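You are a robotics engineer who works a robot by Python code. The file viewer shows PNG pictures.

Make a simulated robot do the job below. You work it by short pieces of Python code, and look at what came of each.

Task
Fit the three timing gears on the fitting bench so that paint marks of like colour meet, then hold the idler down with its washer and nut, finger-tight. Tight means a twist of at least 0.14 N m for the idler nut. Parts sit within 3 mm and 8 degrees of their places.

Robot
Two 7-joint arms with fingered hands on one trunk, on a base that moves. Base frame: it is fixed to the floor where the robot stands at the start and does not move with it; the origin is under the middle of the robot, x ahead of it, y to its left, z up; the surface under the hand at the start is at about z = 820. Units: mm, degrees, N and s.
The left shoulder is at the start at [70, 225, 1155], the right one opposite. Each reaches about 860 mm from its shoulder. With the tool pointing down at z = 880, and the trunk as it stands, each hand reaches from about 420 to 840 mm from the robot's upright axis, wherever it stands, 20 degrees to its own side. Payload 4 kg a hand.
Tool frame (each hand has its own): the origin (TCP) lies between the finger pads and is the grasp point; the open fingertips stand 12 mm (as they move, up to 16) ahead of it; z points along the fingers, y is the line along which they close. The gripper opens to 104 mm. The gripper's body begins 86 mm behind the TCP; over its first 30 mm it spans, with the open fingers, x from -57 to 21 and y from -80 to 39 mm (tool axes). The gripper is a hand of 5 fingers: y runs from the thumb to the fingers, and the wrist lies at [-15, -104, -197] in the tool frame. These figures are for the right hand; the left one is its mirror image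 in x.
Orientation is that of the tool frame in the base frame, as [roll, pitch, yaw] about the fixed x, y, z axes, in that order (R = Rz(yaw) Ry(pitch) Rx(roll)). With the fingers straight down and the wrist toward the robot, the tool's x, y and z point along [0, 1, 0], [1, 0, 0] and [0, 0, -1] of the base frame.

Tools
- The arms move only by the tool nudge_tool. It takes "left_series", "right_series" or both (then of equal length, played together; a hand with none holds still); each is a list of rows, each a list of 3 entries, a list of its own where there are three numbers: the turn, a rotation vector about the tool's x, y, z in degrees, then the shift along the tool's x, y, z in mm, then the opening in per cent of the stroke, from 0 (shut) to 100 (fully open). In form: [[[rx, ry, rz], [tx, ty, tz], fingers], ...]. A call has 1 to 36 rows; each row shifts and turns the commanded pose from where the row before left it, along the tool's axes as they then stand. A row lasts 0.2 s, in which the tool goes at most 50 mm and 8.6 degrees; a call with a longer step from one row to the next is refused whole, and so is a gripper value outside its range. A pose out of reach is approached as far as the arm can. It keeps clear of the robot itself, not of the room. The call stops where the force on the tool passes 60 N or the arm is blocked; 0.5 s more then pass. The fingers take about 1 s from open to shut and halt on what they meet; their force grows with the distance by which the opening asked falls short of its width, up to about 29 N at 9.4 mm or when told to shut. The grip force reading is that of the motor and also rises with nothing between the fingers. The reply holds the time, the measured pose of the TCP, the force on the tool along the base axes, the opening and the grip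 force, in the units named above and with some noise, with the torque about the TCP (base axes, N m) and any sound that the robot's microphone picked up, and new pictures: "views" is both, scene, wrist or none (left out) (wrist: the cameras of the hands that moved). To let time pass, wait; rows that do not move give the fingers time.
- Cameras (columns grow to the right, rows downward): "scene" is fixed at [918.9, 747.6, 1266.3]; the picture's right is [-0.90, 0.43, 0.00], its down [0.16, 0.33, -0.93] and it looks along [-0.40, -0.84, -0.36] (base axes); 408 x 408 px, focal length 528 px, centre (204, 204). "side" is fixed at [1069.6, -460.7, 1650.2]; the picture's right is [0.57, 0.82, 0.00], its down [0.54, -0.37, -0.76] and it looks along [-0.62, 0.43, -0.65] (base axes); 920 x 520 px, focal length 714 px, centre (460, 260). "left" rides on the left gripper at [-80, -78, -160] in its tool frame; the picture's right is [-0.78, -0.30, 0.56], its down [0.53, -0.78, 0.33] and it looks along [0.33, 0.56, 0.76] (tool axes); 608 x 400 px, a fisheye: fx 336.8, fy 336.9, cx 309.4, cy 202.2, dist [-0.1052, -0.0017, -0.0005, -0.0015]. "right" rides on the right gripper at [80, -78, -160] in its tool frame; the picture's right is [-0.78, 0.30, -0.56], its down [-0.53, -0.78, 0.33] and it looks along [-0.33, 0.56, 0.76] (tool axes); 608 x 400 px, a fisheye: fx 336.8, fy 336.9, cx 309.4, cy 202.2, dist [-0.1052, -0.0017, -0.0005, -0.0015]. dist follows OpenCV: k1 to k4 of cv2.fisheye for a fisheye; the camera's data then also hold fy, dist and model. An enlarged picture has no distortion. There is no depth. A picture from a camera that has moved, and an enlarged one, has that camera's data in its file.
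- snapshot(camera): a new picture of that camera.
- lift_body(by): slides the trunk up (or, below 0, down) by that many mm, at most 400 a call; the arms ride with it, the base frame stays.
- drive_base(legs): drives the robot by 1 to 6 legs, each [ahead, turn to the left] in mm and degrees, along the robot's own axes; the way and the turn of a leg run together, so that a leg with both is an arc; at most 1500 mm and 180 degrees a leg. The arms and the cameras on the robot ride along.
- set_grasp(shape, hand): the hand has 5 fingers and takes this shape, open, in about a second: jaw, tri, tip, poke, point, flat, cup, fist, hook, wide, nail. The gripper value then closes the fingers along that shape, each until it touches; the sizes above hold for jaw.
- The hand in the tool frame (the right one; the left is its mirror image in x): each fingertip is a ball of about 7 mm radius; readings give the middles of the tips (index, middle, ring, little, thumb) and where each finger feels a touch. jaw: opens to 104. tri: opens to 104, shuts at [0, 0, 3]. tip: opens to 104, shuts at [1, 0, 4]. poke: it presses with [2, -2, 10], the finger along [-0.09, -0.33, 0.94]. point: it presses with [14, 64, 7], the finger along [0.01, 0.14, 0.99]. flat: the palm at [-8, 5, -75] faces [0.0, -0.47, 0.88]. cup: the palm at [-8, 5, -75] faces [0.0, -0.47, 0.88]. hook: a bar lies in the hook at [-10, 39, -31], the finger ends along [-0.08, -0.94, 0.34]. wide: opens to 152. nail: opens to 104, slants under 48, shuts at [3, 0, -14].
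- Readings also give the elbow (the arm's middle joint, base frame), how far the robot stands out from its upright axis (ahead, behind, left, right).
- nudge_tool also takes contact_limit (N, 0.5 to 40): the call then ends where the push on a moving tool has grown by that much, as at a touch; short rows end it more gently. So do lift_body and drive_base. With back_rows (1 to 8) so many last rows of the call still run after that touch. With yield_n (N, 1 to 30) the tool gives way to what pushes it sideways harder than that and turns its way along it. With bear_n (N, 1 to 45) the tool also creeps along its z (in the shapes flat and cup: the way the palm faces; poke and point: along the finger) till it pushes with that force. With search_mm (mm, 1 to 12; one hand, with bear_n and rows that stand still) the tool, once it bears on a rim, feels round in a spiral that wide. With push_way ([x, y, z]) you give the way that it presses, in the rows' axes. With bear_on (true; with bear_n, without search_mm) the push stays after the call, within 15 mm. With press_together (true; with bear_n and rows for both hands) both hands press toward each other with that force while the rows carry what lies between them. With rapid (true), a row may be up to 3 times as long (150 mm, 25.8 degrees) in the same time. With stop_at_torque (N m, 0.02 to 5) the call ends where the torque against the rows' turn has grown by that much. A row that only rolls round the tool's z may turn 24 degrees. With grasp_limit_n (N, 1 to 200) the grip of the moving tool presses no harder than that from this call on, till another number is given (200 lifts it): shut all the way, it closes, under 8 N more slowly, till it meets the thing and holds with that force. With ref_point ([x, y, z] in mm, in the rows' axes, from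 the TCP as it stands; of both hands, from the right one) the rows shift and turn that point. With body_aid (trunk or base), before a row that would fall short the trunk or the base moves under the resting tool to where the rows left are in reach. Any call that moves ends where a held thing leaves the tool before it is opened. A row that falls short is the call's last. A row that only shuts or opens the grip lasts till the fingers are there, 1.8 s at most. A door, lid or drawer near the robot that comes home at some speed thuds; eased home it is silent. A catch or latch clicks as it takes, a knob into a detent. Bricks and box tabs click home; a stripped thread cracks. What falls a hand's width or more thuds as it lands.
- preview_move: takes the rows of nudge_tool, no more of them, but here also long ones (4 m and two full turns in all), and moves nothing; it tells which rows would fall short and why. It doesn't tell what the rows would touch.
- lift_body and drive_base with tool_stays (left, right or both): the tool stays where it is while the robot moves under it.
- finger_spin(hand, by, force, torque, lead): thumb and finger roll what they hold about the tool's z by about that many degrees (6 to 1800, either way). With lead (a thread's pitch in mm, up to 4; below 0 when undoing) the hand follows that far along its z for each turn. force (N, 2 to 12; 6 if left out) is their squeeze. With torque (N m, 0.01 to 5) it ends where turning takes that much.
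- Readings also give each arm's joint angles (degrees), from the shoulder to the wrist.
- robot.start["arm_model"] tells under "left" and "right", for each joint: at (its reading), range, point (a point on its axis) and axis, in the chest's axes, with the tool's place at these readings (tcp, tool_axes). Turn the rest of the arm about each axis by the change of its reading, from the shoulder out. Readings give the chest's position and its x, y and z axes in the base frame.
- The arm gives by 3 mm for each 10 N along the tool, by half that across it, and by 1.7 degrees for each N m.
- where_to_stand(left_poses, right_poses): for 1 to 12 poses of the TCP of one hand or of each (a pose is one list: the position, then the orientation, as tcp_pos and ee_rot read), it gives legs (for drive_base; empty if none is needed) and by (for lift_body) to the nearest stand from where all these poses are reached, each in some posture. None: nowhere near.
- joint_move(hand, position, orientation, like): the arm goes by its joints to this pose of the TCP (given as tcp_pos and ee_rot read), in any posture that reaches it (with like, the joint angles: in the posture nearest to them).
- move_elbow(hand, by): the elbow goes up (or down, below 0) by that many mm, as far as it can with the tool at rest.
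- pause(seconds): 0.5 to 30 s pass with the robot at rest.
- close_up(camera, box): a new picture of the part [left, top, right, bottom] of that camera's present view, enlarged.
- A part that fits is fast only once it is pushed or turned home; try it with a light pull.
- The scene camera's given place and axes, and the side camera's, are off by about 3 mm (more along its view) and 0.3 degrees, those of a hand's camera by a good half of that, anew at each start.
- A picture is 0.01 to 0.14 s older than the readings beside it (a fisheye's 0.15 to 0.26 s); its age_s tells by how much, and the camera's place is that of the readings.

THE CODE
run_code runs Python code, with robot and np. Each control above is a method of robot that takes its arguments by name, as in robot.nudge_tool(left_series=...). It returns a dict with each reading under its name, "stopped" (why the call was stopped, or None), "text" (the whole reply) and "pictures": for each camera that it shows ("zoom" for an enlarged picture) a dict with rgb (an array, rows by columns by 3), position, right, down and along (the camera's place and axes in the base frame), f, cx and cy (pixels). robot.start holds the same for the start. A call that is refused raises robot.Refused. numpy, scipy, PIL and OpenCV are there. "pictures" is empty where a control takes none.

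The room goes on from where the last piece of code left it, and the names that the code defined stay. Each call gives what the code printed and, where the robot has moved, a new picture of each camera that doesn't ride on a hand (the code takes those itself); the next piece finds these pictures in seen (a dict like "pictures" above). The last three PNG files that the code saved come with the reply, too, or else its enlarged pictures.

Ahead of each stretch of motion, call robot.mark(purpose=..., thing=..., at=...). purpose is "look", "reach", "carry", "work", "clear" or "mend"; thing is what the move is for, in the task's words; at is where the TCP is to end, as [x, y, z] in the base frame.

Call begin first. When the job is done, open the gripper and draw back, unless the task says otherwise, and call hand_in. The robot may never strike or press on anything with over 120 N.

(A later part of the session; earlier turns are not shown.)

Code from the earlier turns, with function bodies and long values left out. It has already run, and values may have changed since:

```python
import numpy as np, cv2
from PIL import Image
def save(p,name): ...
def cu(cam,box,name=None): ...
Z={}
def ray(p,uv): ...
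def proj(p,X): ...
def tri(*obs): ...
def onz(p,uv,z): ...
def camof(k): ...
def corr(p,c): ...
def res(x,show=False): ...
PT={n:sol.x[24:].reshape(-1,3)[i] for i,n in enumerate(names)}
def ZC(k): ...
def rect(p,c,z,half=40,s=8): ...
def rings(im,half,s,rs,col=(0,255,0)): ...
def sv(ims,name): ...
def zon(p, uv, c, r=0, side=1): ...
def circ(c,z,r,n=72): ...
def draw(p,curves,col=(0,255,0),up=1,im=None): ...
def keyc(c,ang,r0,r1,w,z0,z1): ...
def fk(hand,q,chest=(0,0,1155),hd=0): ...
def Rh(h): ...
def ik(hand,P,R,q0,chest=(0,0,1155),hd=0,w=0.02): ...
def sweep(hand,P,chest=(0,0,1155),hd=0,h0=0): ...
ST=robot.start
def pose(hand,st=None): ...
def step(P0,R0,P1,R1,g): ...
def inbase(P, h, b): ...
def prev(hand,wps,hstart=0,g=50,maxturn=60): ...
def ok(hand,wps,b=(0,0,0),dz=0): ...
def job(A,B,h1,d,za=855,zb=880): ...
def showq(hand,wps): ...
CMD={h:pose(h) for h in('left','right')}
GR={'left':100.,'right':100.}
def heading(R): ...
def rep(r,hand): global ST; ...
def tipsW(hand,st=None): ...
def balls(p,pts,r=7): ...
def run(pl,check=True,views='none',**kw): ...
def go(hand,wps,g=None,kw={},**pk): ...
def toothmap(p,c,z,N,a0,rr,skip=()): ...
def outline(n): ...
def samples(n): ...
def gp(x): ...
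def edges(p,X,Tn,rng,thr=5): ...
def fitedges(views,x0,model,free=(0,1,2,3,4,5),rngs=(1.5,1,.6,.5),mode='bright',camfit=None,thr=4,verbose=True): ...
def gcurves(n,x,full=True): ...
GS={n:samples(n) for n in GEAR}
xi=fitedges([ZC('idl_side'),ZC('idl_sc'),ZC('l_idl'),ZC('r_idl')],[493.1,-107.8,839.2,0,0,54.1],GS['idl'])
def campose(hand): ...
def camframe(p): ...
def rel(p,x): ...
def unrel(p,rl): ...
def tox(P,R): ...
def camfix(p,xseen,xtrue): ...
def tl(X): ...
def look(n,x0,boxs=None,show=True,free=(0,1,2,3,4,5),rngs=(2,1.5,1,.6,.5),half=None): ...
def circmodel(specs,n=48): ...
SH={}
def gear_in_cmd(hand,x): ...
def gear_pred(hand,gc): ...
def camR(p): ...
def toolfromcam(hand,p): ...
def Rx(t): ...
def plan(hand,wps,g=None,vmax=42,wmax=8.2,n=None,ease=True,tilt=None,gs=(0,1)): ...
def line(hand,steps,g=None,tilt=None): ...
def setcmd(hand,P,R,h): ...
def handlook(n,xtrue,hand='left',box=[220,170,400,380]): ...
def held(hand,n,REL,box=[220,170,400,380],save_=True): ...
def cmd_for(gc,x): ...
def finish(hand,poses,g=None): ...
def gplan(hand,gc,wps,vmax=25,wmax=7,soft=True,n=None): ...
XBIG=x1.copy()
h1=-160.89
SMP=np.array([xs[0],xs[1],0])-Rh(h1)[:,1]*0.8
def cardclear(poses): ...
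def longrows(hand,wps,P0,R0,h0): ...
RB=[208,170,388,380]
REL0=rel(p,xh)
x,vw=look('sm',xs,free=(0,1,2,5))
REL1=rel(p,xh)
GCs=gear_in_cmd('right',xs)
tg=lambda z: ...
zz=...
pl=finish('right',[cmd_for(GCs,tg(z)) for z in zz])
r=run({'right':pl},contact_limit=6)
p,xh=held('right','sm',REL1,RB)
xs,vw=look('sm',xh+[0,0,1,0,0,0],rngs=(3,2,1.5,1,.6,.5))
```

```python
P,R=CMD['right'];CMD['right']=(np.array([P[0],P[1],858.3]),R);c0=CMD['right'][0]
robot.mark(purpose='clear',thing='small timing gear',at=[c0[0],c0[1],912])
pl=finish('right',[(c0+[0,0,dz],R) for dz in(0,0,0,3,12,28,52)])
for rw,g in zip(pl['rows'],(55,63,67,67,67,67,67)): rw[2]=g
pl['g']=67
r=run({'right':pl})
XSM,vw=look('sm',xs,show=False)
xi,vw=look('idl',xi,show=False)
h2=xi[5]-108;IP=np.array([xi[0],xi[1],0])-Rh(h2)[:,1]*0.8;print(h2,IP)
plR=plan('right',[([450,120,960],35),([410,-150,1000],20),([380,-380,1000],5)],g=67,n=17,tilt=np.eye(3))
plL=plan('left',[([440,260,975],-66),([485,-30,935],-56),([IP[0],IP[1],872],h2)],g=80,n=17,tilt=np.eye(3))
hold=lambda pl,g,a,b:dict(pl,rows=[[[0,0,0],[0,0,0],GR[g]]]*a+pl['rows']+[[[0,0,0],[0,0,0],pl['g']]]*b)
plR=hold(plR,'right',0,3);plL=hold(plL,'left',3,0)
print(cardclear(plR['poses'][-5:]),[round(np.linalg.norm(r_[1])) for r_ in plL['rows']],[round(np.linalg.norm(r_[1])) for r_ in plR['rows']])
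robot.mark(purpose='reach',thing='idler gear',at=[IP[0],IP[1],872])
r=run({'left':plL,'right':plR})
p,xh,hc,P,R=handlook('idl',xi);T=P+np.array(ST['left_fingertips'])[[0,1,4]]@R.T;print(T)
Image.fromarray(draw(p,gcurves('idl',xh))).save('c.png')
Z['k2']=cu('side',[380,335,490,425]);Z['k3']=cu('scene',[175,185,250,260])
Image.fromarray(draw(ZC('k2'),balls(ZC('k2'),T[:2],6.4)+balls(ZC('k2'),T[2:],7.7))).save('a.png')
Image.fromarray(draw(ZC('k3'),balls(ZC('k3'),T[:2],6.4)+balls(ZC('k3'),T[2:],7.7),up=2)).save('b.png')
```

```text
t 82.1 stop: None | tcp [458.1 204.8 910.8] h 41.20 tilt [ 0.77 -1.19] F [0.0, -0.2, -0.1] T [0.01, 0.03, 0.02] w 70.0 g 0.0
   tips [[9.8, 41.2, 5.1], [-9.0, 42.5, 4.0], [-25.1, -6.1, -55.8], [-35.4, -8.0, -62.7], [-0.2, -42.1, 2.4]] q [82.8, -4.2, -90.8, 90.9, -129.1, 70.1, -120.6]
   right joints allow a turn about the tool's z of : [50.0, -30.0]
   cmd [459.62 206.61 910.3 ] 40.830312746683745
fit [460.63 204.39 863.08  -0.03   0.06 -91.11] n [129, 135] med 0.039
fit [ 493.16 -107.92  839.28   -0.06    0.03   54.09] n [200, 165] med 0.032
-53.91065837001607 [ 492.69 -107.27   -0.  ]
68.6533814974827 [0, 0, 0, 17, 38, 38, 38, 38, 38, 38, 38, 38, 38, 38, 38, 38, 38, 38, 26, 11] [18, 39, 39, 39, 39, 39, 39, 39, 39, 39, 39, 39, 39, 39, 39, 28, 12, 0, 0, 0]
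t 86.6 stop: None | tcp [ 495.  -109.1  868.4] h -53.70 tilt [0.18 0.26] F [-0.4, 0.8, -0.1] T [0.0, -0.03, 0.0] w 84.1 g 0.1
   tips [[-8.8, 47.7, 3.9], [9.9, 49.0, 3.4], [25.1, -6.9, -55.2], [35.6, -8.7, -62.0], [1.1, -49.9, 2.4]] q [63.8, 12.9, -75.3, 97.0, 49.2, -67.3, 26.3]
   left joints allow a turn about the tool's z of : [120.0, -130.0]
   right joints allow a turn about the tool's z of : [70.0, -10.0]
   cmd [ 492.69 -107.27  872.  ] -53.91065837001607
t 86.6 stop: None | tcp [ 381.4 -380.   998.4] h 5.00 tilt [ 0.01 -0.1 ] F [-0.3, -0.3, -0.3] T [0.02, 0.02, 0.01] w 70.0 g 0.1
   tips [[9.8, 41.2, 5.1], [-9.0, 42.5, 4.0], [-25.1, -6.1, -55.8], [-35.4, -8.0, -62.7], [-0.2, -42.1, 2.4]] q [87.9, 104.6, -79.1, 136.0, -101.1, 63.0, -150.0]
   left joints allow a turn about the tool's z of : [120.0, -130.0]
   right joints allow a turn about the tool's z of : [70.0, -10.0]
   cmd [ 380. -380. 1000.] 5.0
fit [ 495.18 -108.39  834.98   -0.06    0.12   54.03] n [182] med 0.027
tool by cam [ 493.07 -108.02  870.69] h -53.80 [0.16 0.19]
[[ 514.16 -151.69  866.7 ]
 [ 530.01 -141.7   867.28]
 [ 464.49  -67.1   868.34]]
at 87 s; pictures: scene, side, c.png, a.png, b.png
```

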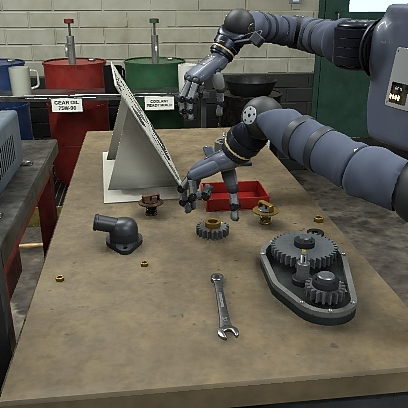

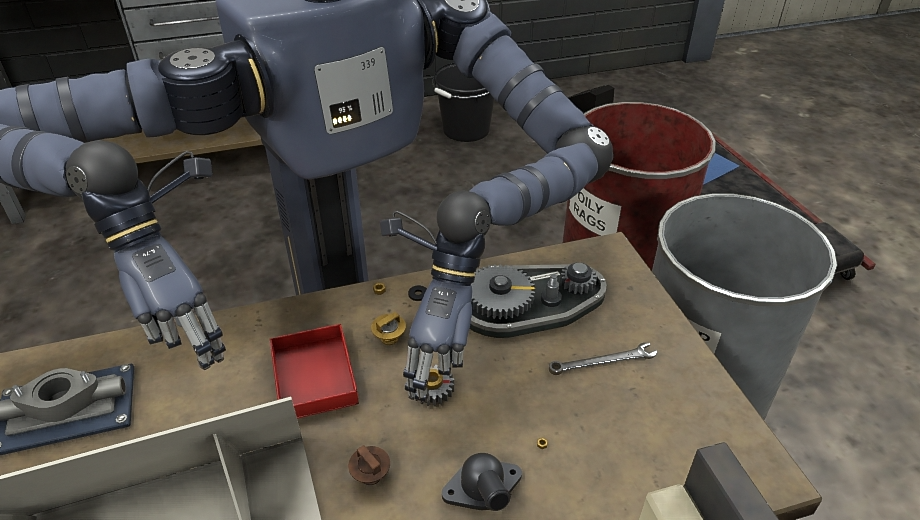

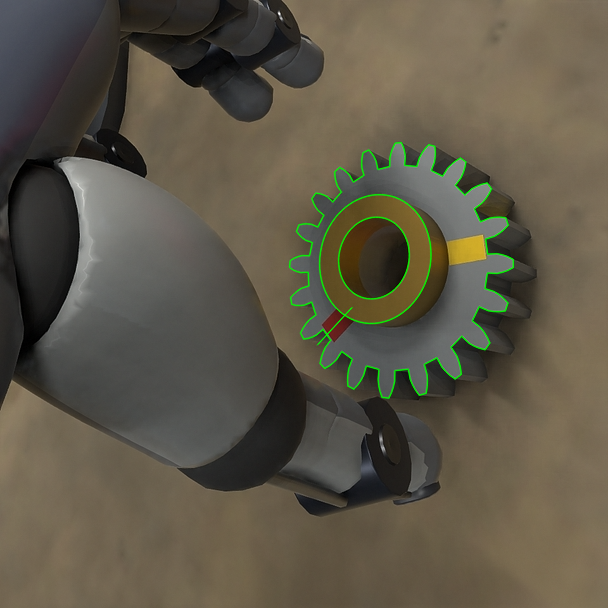

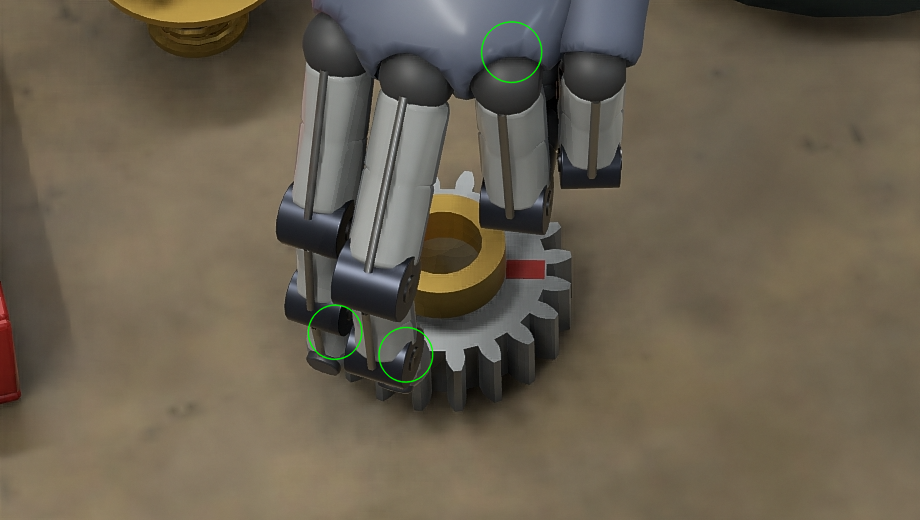

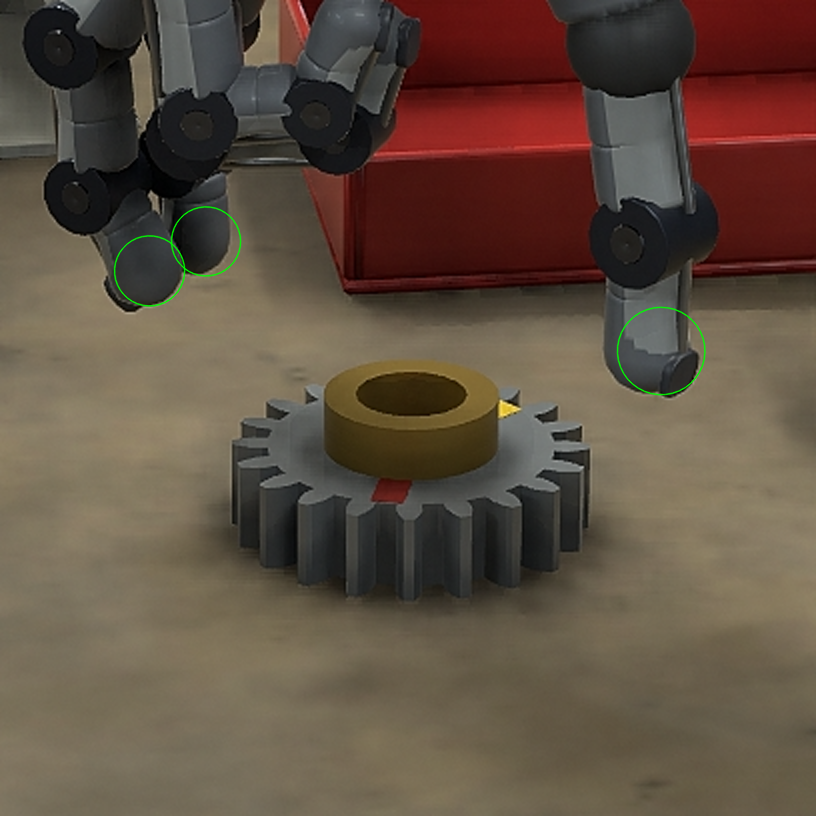

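```python
IP2=IP+[-0.8,1.3,0]
robot.mark(purpose='reach',thing='idler gear',at=[IP2[0],IP2[1],837.9])
r=run({'left':line('left',[([IP2[0],IP2[1],z],h2) for z in(867,862,857,852,847,842.5,839.5,837.9)],g=76)},contact_limit=4)
if not r['stopped']:
    pl=finish('left',[CMD['left']]*4)
    for rw,g in zip(pl['rows'],(69,62,54,40)): rw[2]=g
    pl['g']=40
    r=run({'left':pl},grasp_limit_n=18)
xi,vw=look('idl',xi,free=(0,1,2,5))
p,xh,hc,P,R=handlook('idl',xi);Image.fromarray(draw(p,gcurves('idl',xh))).save('c.png');REL0=rel(p,xh)
```

```text
t 88.6 stop: None | tcp [ 492.5 -107.2  834.3] h -53.90 tilt [0.26 0.32] F [0.3, -0.7, 0.2] T [-0.01, 0.02, -0.02] w 77.6 g 0.1
   tips [[-9.2, 47.5, 3.9], [8.6, 46.5, 3.5], [25.1, -6.9, -55.2], [35.8, -8.1, -62.4], [0.1, -47.1, 3.1]] q [60.5, 13.2, -76.9, 95.4, 46.2, -63.9, 25.7]
   left joints allow a turn about the tool's z of : [110.0, -120.0]
   cmd [ 491.89 -105.97  837.9 ] -53.91065837001607
t 90.7 stop: None | tcp [ 492.4 -107.   834.2] h -53.90 tilt [0.26 0.32] F [-0.8, -0.1, 0.5] T [-0.05, -0.04, 0.03] w 52.7 g 18.1
   tips [[-10.9, 35.0, 3.6], [10.2, 35.6, 3.7], [25.2, -6.3, -62.0], [35.6, -8.4, -68.2], [0.1, -33.9, 3.0]] q [60.5, 13.2, -76.9, 95.5, 46.2, -63.9, 25.7]
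   left_mean force : [-0.21, 0.09, -0.05]
   left_touch : [[-7.9, 33.2, 3.8], [7.9, 33.1, 3.5], None, None, [0.1, -31.0, 2.5]]
   right_mean force : [-0.12, 0.02, 0.12]
   left joints allow a turn about the tool's z of : [110.0, -120.0]
   cmd [ 491.89 -105.97  837.9 ] -53.91065837001607
fit [ 494.15 -109.15  839.28   -0.06    0.03   53.98] n [78, 130] med 0.037
fit [ 496.25 -109.4   835.67    0.      0.07   53.34] n [130] med 0.022
tool by cam [ 491.81 -107.26  836.36] h -53.23 [0.24 0.11]
at 91 s; pictures: scene, side, a.png, b.png, c.png
```

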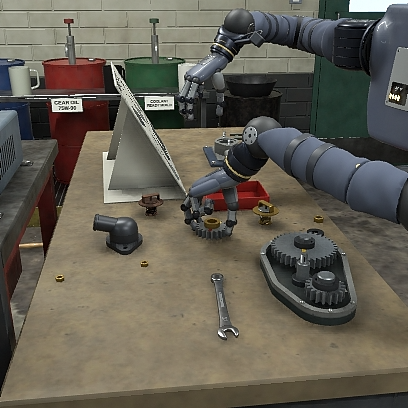

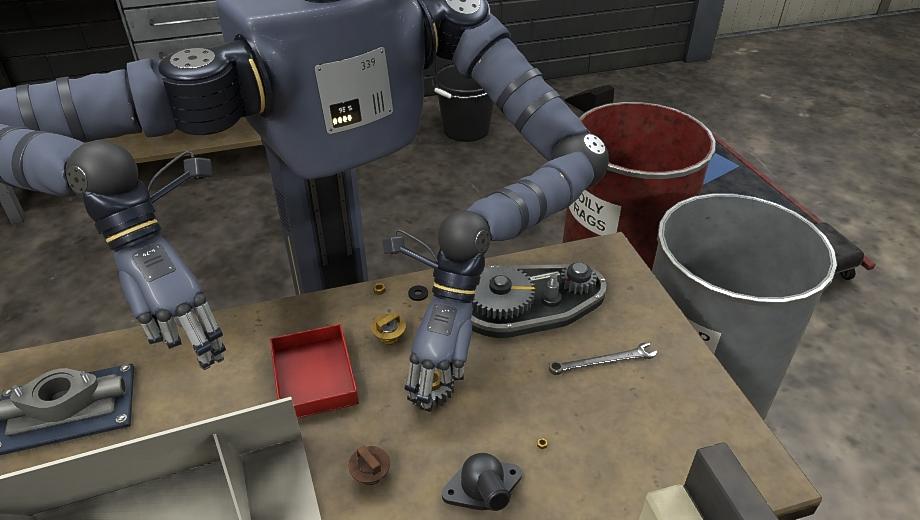

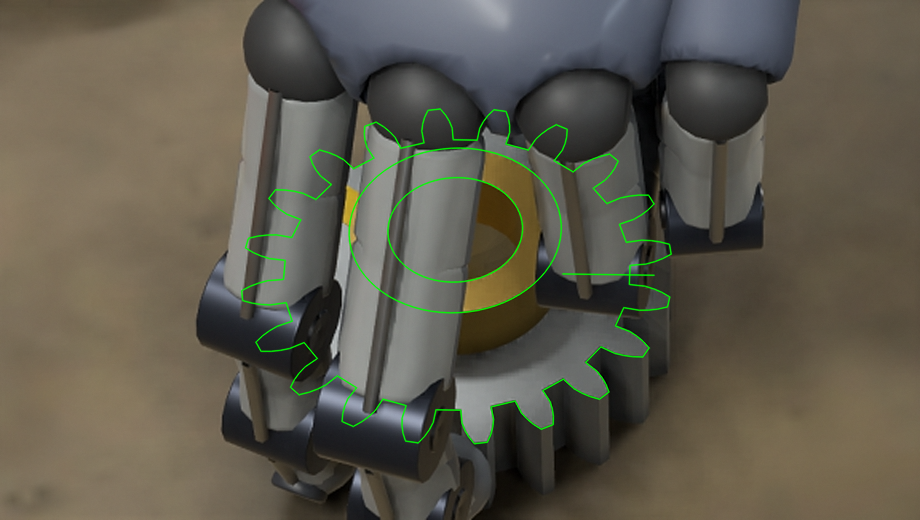

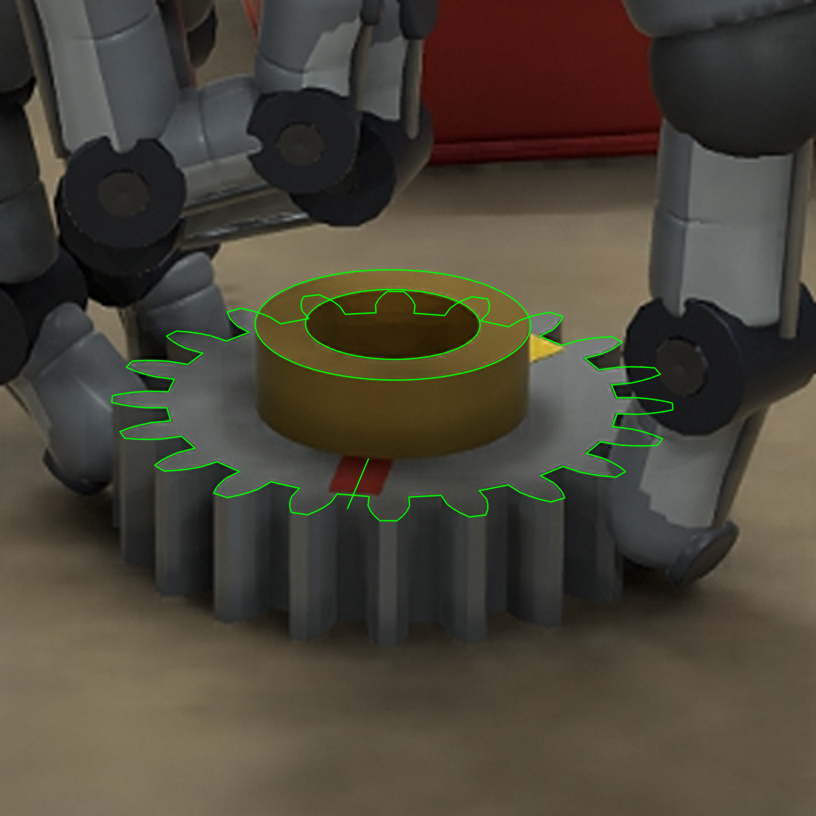

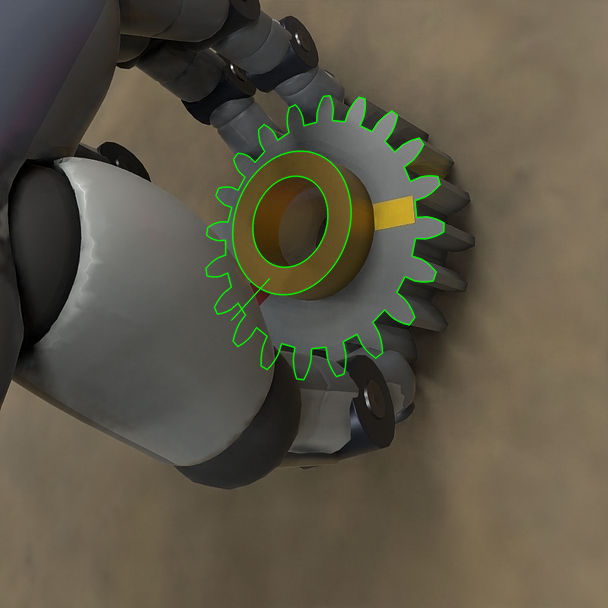

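```python
def pitchdir(x,Rp):
    q=x[:2]+Rp*np.array([np.cos(np.radians(x[5])),np.sin(np.radians(x[5]))]);d=q-SH['stud'][:2];return np.degrees(np.arctan2(d[1],d[0]))%360
ya,yb=pitchdir(XSM,27),pitchdir(XBIG,54)-144;YI=(ya+yb)/2;print(ya,yb,YI)
GCi=gear_in_cmd('left',xi);S=SH['stud']
pl=gplan('left',GCi,[[494,-106,868,0,0,55],[485,-10,912,0,0,68],[462,132,920,0,0,88],[S[0],S[1],912,0,0,YI],[S[0],S[1],894,0,0,YI]],vmax=28,wmax=7)
print(len(pl['rows']),[tuple(int(v) for v in P) for P,R in pl['poses']])
robot.mark(purpose='carry',thing='idler gear',at=pl['end'][0].tolist())
r=run({'left':pl})
p,xh=held('left','idl',REL0);REL1=rel(p,xh)
xi,vw=look('idl',xh+[-1.5,0,3,0,0,0],rngs=(3,2,1.5,1,.6,.5))
```

```text
89.6954644629865 90.92037585802737 90.30792016050694
15 [(491, -105, 844), (491, -104, 857), (491, -96, 877), (489, -74, 891), (486, -49, 901), (483, -24, 907), (480, 1, 911), (476, 27, 913), (472, 54, 915), (467, 80, 917), (462, 106, 918), (458, 132, 918), (456, 148, 909), (456, 148, 897), (456, 148, 892)]
t 94.1 stop: None | tcp [456.6 147.3 888.9] h -17.70 tilt [-0.29  0.09] F [-0.4, 0.5, -3.1] T [0.02, 0.05, 0.0] w 52.1 g 18.3
   tips [[-10.5, 35.8, 4.6], [10.2, 35.6, 3.7], [25.0, -5.2, -64.8], [36.8, -5.4, -70.7], [-1.8, -34.6, 3.3]] q [55.3, 53.2, -65.3, 131.4, 42.2, -78.2, 54.9]
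   left_touch : [[-6.8, 33.7, 3.4], [7.1, 33.3, 4.5], None, None, [-0.9, -31.3, 2.9]]
   left joints allow a turn about the tool's z of : [230.0, -100.0]
   cmd [456.25 148.47 892.62] -17.587713788646475
slip since ref [ 0.33 -0.32 -0.22 -0.53  0.01  1.22]
fit [457.71 145.29 894.27  -0.59   0.16  90.75] n [107, 147] med 0.035
at 94 s; pictures: scene, side, c.png, a.png, b.png
```

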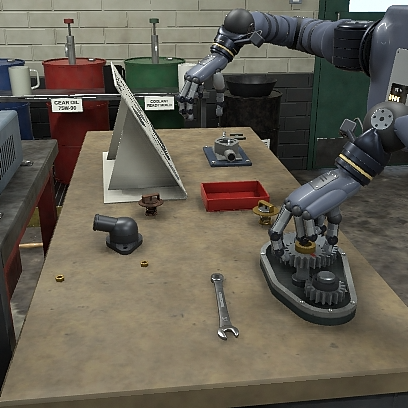

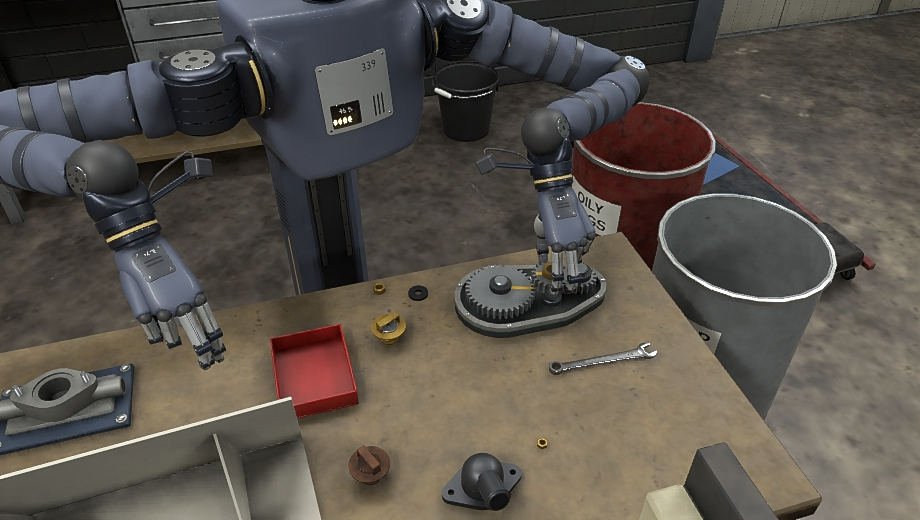

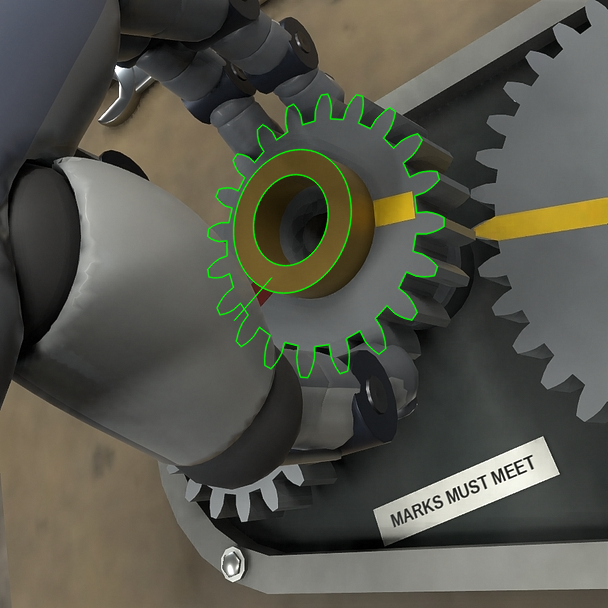

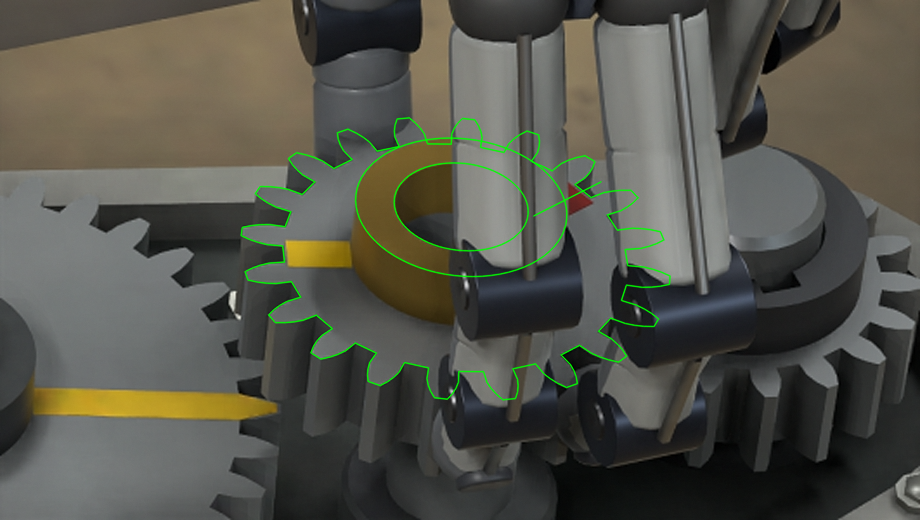

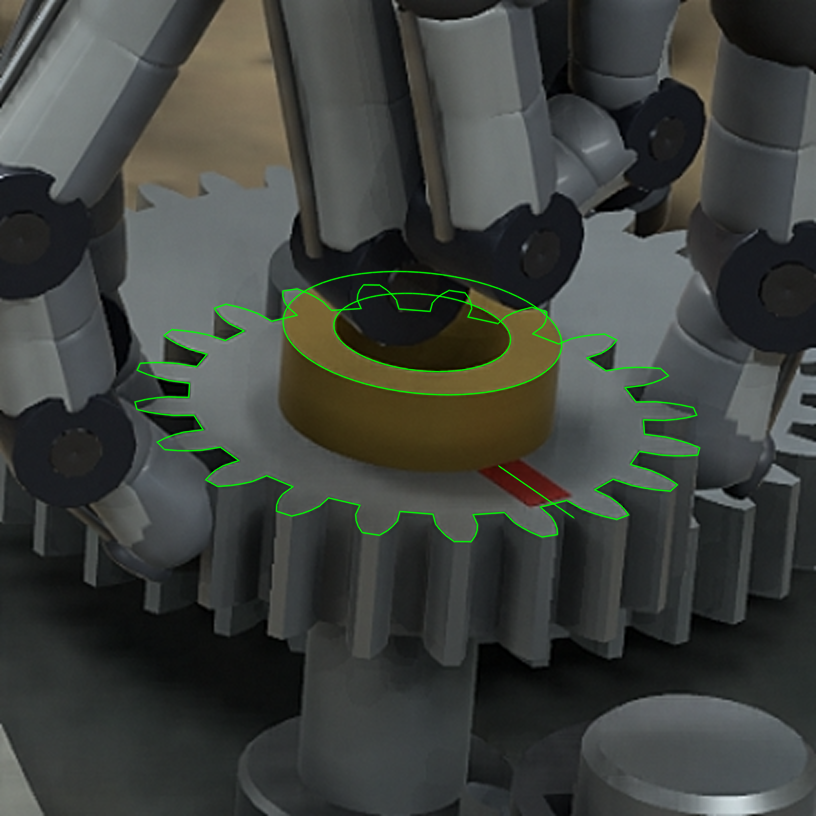

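```python
GCi=gear_in_cmd('left',xi)
tg=lambda z:[S[0],S[1],z,0,0,YI]
zz=[893.6,892.2,890.6,889,887.4,885.2,882.8,880.8,879.4,878,876.5,874,871,868.2,866,864.4,863.2,862.2,861.2,860.2]
pl=finish('left',[cmd_for(GCi,tg(z)) for z in zz])
robot.mark(purpose='carry',thing='idler gear',at=cmd_for(GCi,tg(863.2))[0].tolist())
r=run({'left':pl},contact_limit=6)
p,xh=held('left','idl',REL1)
xi,vw=look('idl',xh+[-1.5,0,3,0,0,0],rngs=(3,2,1.5,1,.6,.5))
```

```text
t 98.2 stop: None | tcp [458.7 148.9 858.5] h -17.80 tilt [0.21 0.98] F [-2.0, -1.7, 2.9] T [0.02, 0.07, 0.01] w 51.7 g 17.9
   tips [[-10.5, 35.8, 4.6], [9.7, 35.9, 2.6], [25.0, -5.2, -64.8], [36.8, -5.4, -70.7], [-1.8, -34.6, 3.3]] q [51.6, 52.9, -67.4, 129.1, 36.9, -74.8, 54.5]
   left_touch : [[-7.8, 32.6, 3.9], [6.9, 33.4, 3.0], None, None, [-1.4, -31.7, 3.6]]
   left joints allow a turn about the tool's z of : [220.0, -110.0]
   cmd [458.52 150.46 858.58] -18.025937440794017
slip since ref [-0.58  0.14  0.23 -0.04  0.07  0.09]
fit [460.24 147.71 863.12  -0.01  -0.02  90.78] n [113, 123] med 0.033
at 98 s; pictures: scene, side, c.png, a.png, b.png
```

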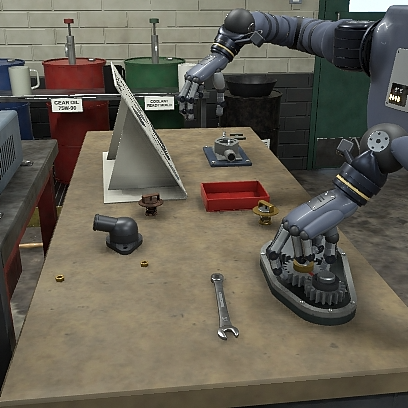

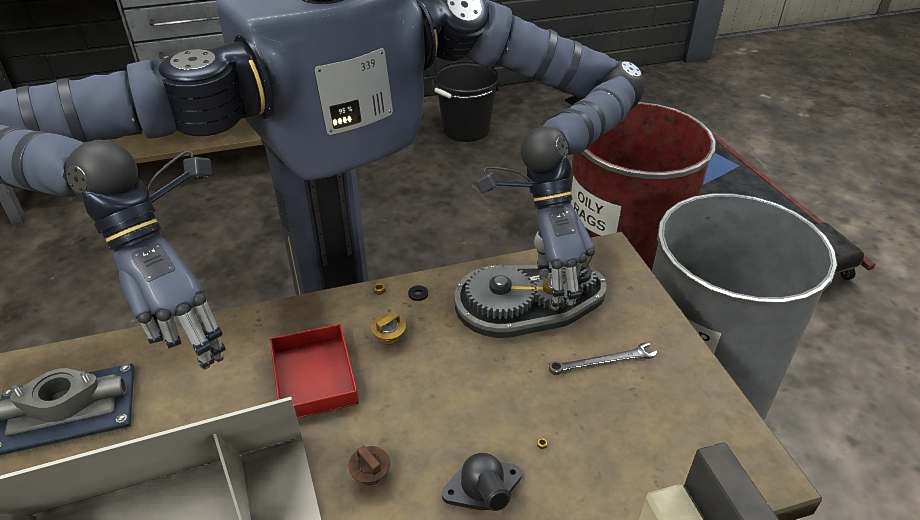

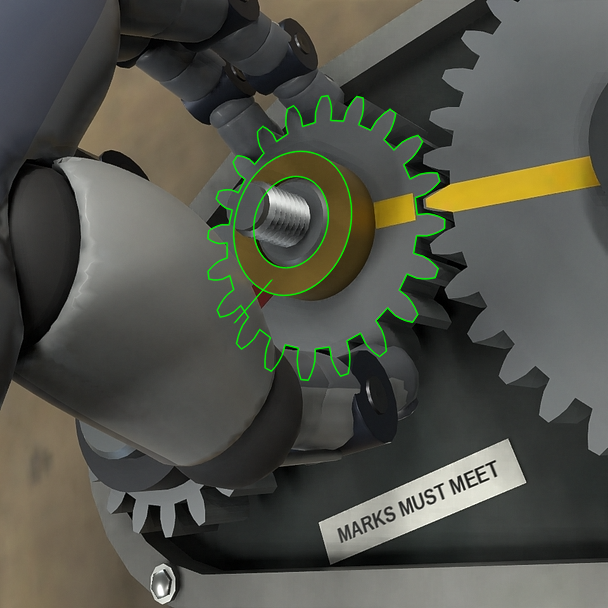

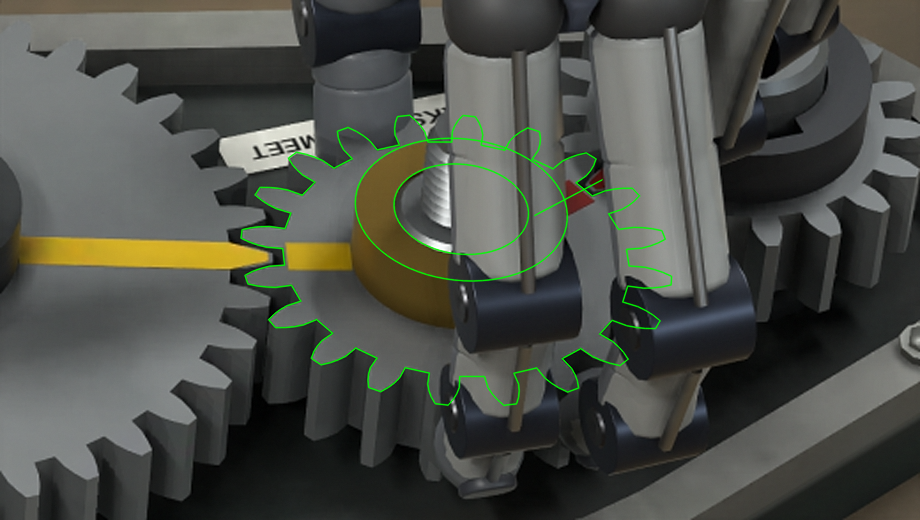

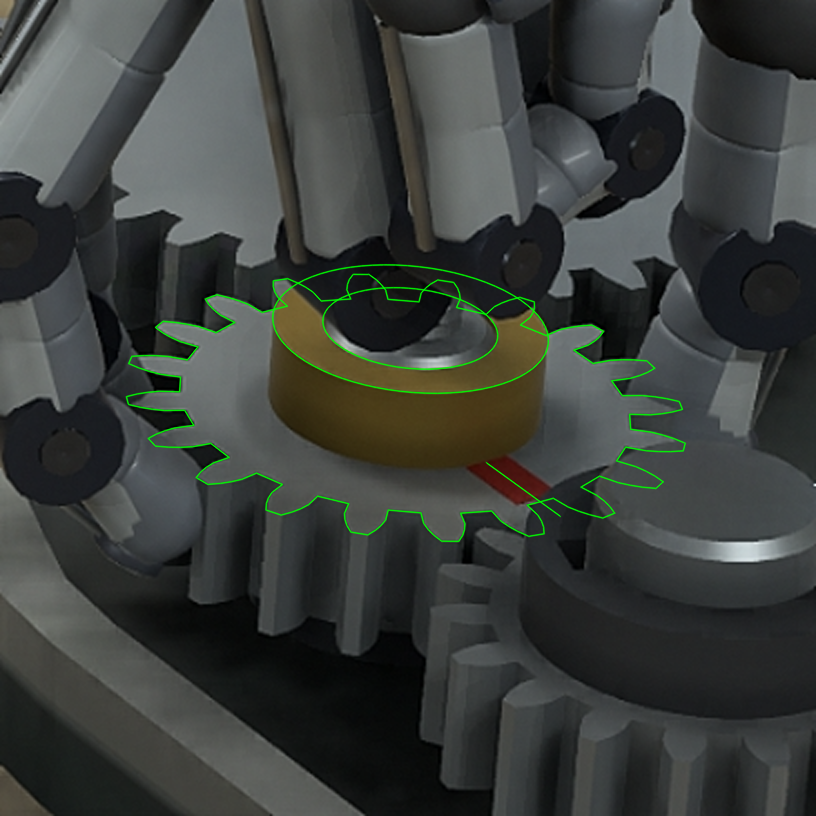

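```python
c0,R=CMD['left']
robot.mark(purpose='clear',thing='idler gear',at=[c0[0],c0[1],925])
pl=finish('left',[(c0+[-.3,-.3,dz],R) for dz in(1,2,3,7,18,40,62)])
for rw,g in zip(pl['rows'],(60,68,72,72,72,72,72)): rw[2]=g
pl['g']=72
r=run({'left':pl})
Z['l_m']=cu('left',[280,180,460,340],'c.png')
Z['w_s']=cu('side',[365,272,435,310]);Z['w_c']=cu('scene',[298,206,334,242])
sv([rings(rect(ZC('w_s'),PT['wash'],828.4,22,14),22,14,[15,5.5]),rings(rect(ZC('w_s'),PT['nut'],833.4,22,14),22,14,[8.5,5])],'a.png')
Image.fromarray(draw(ZC('w_c'),[],up=2)).save('b.png')
```

```text
t 100.1 stop: None | tcp [459.3 149.4 917.2] h -17.70 tilt [0.18 0.89] F [-0.4, -0.1, 0.8] T [0.01, -0.03, -0.01] w 76.2 g 0.0
   tips [[-9.2, 43.3, 4.4], [8.9, 45.0, 4.1], [25.6, -7.2, -55.9], [37.3, -7.6, -62.1], [0.5, -45.1, 3.4]] q [59.0, 52.8, -63.7, 131.7, 46.2, -81.5, 54.1]
   left joints allow a turn about the tool's z of : [220.0, -110.0]
   cmd [458.22 150.16 920.58] -18.025937440794017
at 100 s; pictures: scene, side, c.png, a.png, b.png
```

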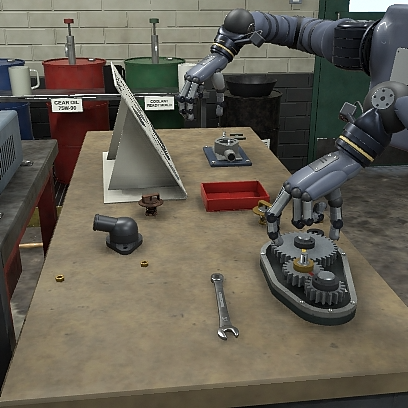

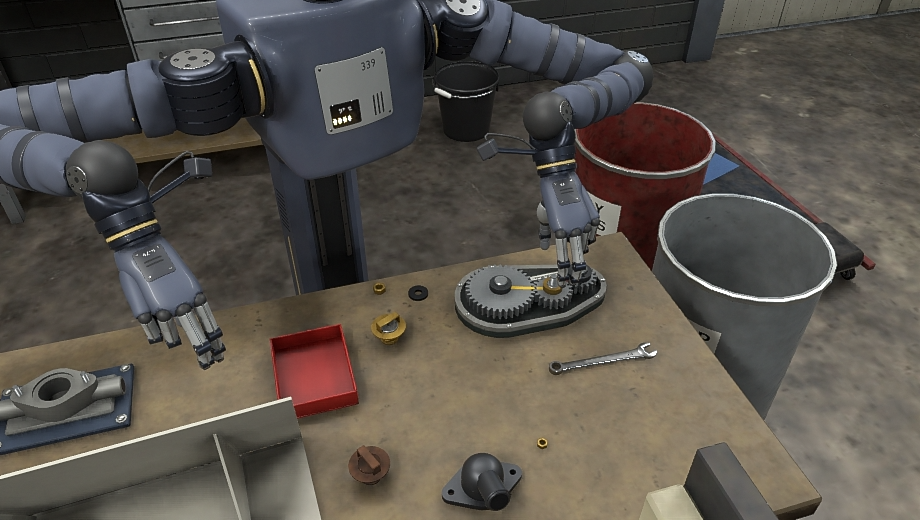

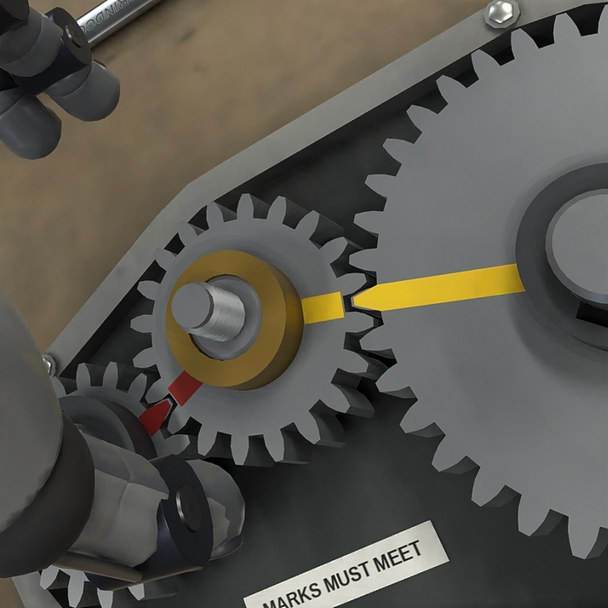

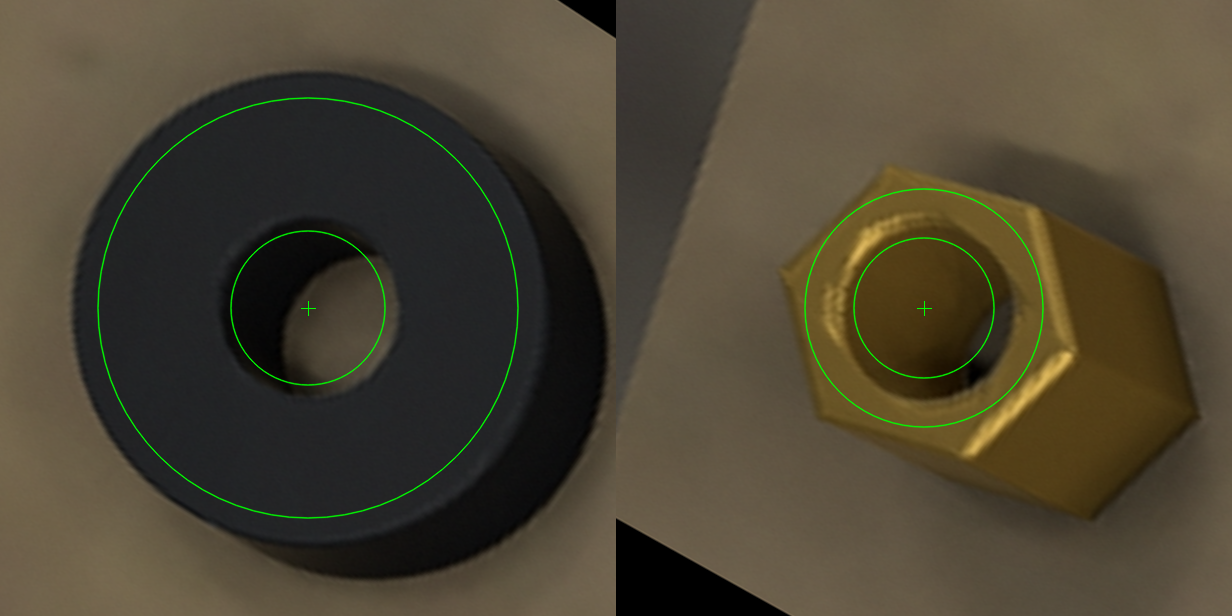

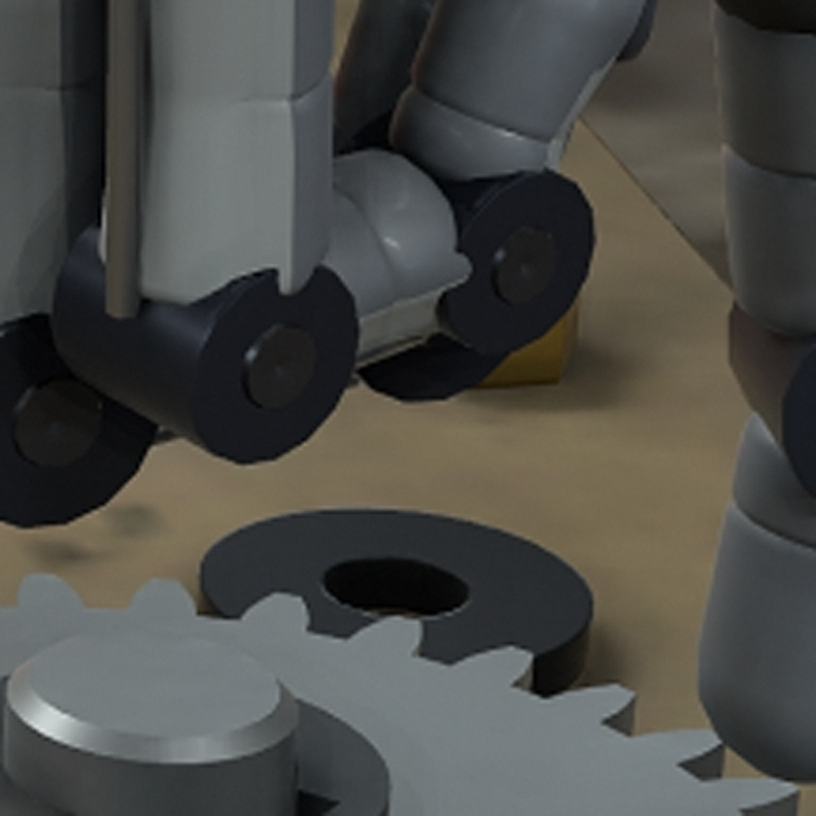

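```python
WM=circmodel([(17,0,0,360),(6.5,0,0,360)])
xw=fitedges([ZC('nut_side'),ZC('nut_sc')],[311.2,-16.7,828.4,0,0,0],WM,free=(0,1,2),rngs=(.8,.5,.4),mode='any',thr=2)
hw=-60.;W0=xw[:3]*[1,1,0]
robot.mark(purpose='reach',thing='idler washer',at=[W0[0],W0[1],852])
r=robot.set_grasp(shape='nail',hand='left');rep(r,'left');GR['left']=100.
r=go('left',[([370,45,925],-42),([W0[0]+3,W0[1]+3,885],-58),([W0[0],W0[1],853],hw)],g=42,tilt=np.eye(3),gs=(0,.7),vmax=36)
def fitobj(views,x0,model,**k): return fitedges(views,x0,model,mode='any',**k)
p=cu('left',[240,190,400,370]);xh=fitobj([p],xw+[1.5,0,-3,0,0,0],WM,free=(0,1,2),rngs=(3,2,1,.6,.4),thr=2);hc=camfix(p,xh,xw)
P,R=toolfromcam('left',hc);T=P+np.array(ST['left_fingertips'])[[0,4]]@R.T;print(P,heading(R),T)
Image.fromarray(draw(hc,[circ(xw,xw[2],17),circ(xw,xw[2],6.5)]+balls(hc,T[:1],6.4)+balls(hc,T[1:],7.7))).save('c.png')
Z['k2']=cu('side',[380,255,460,310]);Z['k3']=cu('scene',[288,195,343,250])
Image.fromarray(draw(ZC('k2'),balls(ZC('k2'),T[:1],6.4)+balls(ZC('k2'),T[1:],7.7))).save('a.png')
Image.fromarray(draw(ZC('k3'),balls(ZC('k3'),T[:1],6.4)+balls(ZC('k3'),T[1:],7.7),up=2)).save('b.png')
```

```text
fit [311.28 -16.7  828.34   0.     0.     0.  ] n [95, 96] med 0.08
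t 101.0 stop: None | tcp [459.5 149.4 917. ] h -17.70 tilt [0.18 0.89] F [-0.5, -0.2, -0.7] T [0.02, -0.01, -0.02] w 90.8 g 0.1
   tips [[-1.2, 58.1, 1.6], [9.0, -3.0, -44.4], [25.0, -7.1, -55.2], [37.3, -7.6, -62.1], [0.3, -58.2, 1.0]] q [59.0, 52.7, -63.7, 131.6, 46.2, -81.5, 54.0]
t 103.4 stop: None | tcp [313.6 -19.8 850.7] h -59.80 tilt [0.11 0.41] F [-0.7, -0.5, -0.5] T [0.04, 0.01, 0.0] w 44.1 g 0.0
   tips [[-1.0, 28.6, -13.8], [9.5, -4.6, -46.6], [24.5, -7.6, -55.9], [36.2, -9.4, -62.5], [-1.4, -29.1, -15.0]] q [53.6, 31.0, -81.5, 137.2, 36.7, -76.1, 40.0]
   left joints allow a turn about the tool's z of : [230.0, -50.0]
   cmd [311.28 -16.7  853.  ] -60.0
fit [312.5  -17.41 822.68   0.     0.     0.  ] n [90] med 0.055
[310.87 -18.73 854.75] -59.88214009830871 [[324.38 -44.05 868.37]
 [295.08   5.65 869.92]]
at 103 s; pictures: scene, side, c.png, a.png, b.png
```

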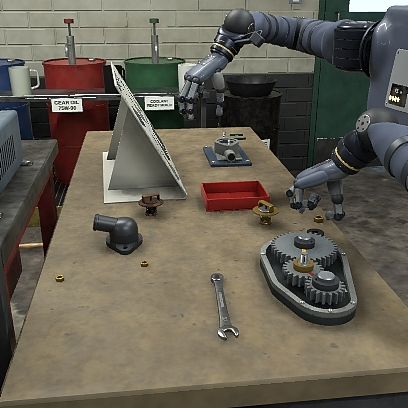

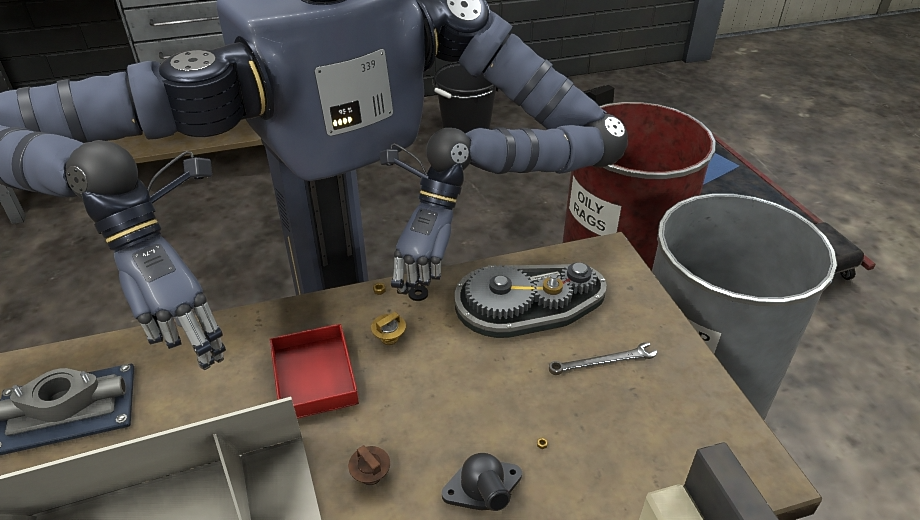

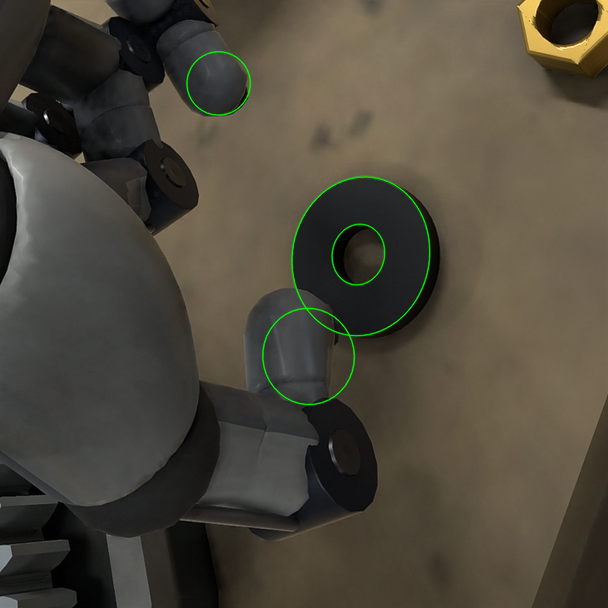

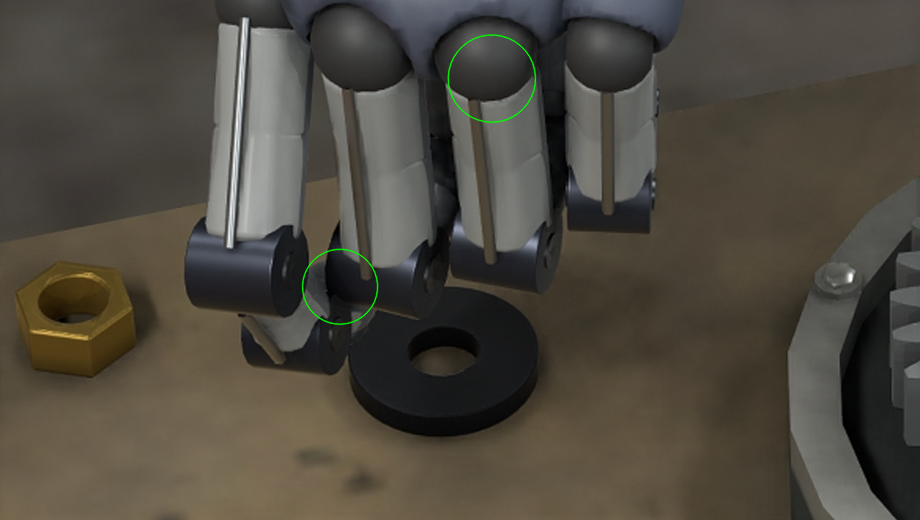

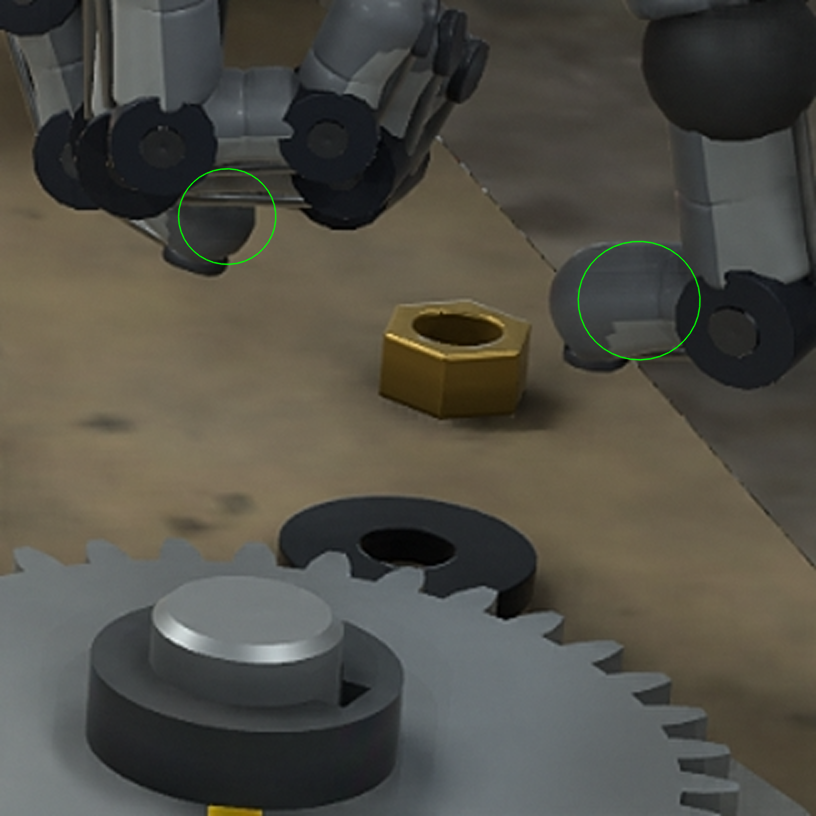

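```python
yv=Rh(hw)[:,1];xv=Rh(hw)[:,0]
for nm,obs in(('thumb',((ZC('k3'),(305,150)),(hc,(290,335)))),('index',((ZC('k3'),(104.5,108)),(hc,(218,84)))),('thumb nail',((ZC('k3'),(297,179)),))):
    if len(obs)>1:
        X,e=tri(*obs);d=X-xw[:3];print(nm,X,e,'x %.1f y %.1f'%(d@xv,d@yv))
xh2=fitobj([p],xh,circmodel([(17,0,0,360),(6.5,0,0,360)]),free=(0,1,2),rngs=(.5,.4),thr=2)
Z['k4']=cu('scene',[296,200,346,250],'b.png')
print(p['position'],hc['position'])
```

```text
thumb [298.6    3.19 869.99] [0.71, 0.71] x -1.0 y -23.6
index [325.9  -44.89 867.67] [0.85, 0.85] x -1.4 y 31.7
fit [312.51 -17.41 822.66   0.     0.     0.  ] n [90] med 0.068
[ 204.9    5.5 1011. ] [ 203.68    6.21 1016.65]
at 103 s; pictures: b.png
```

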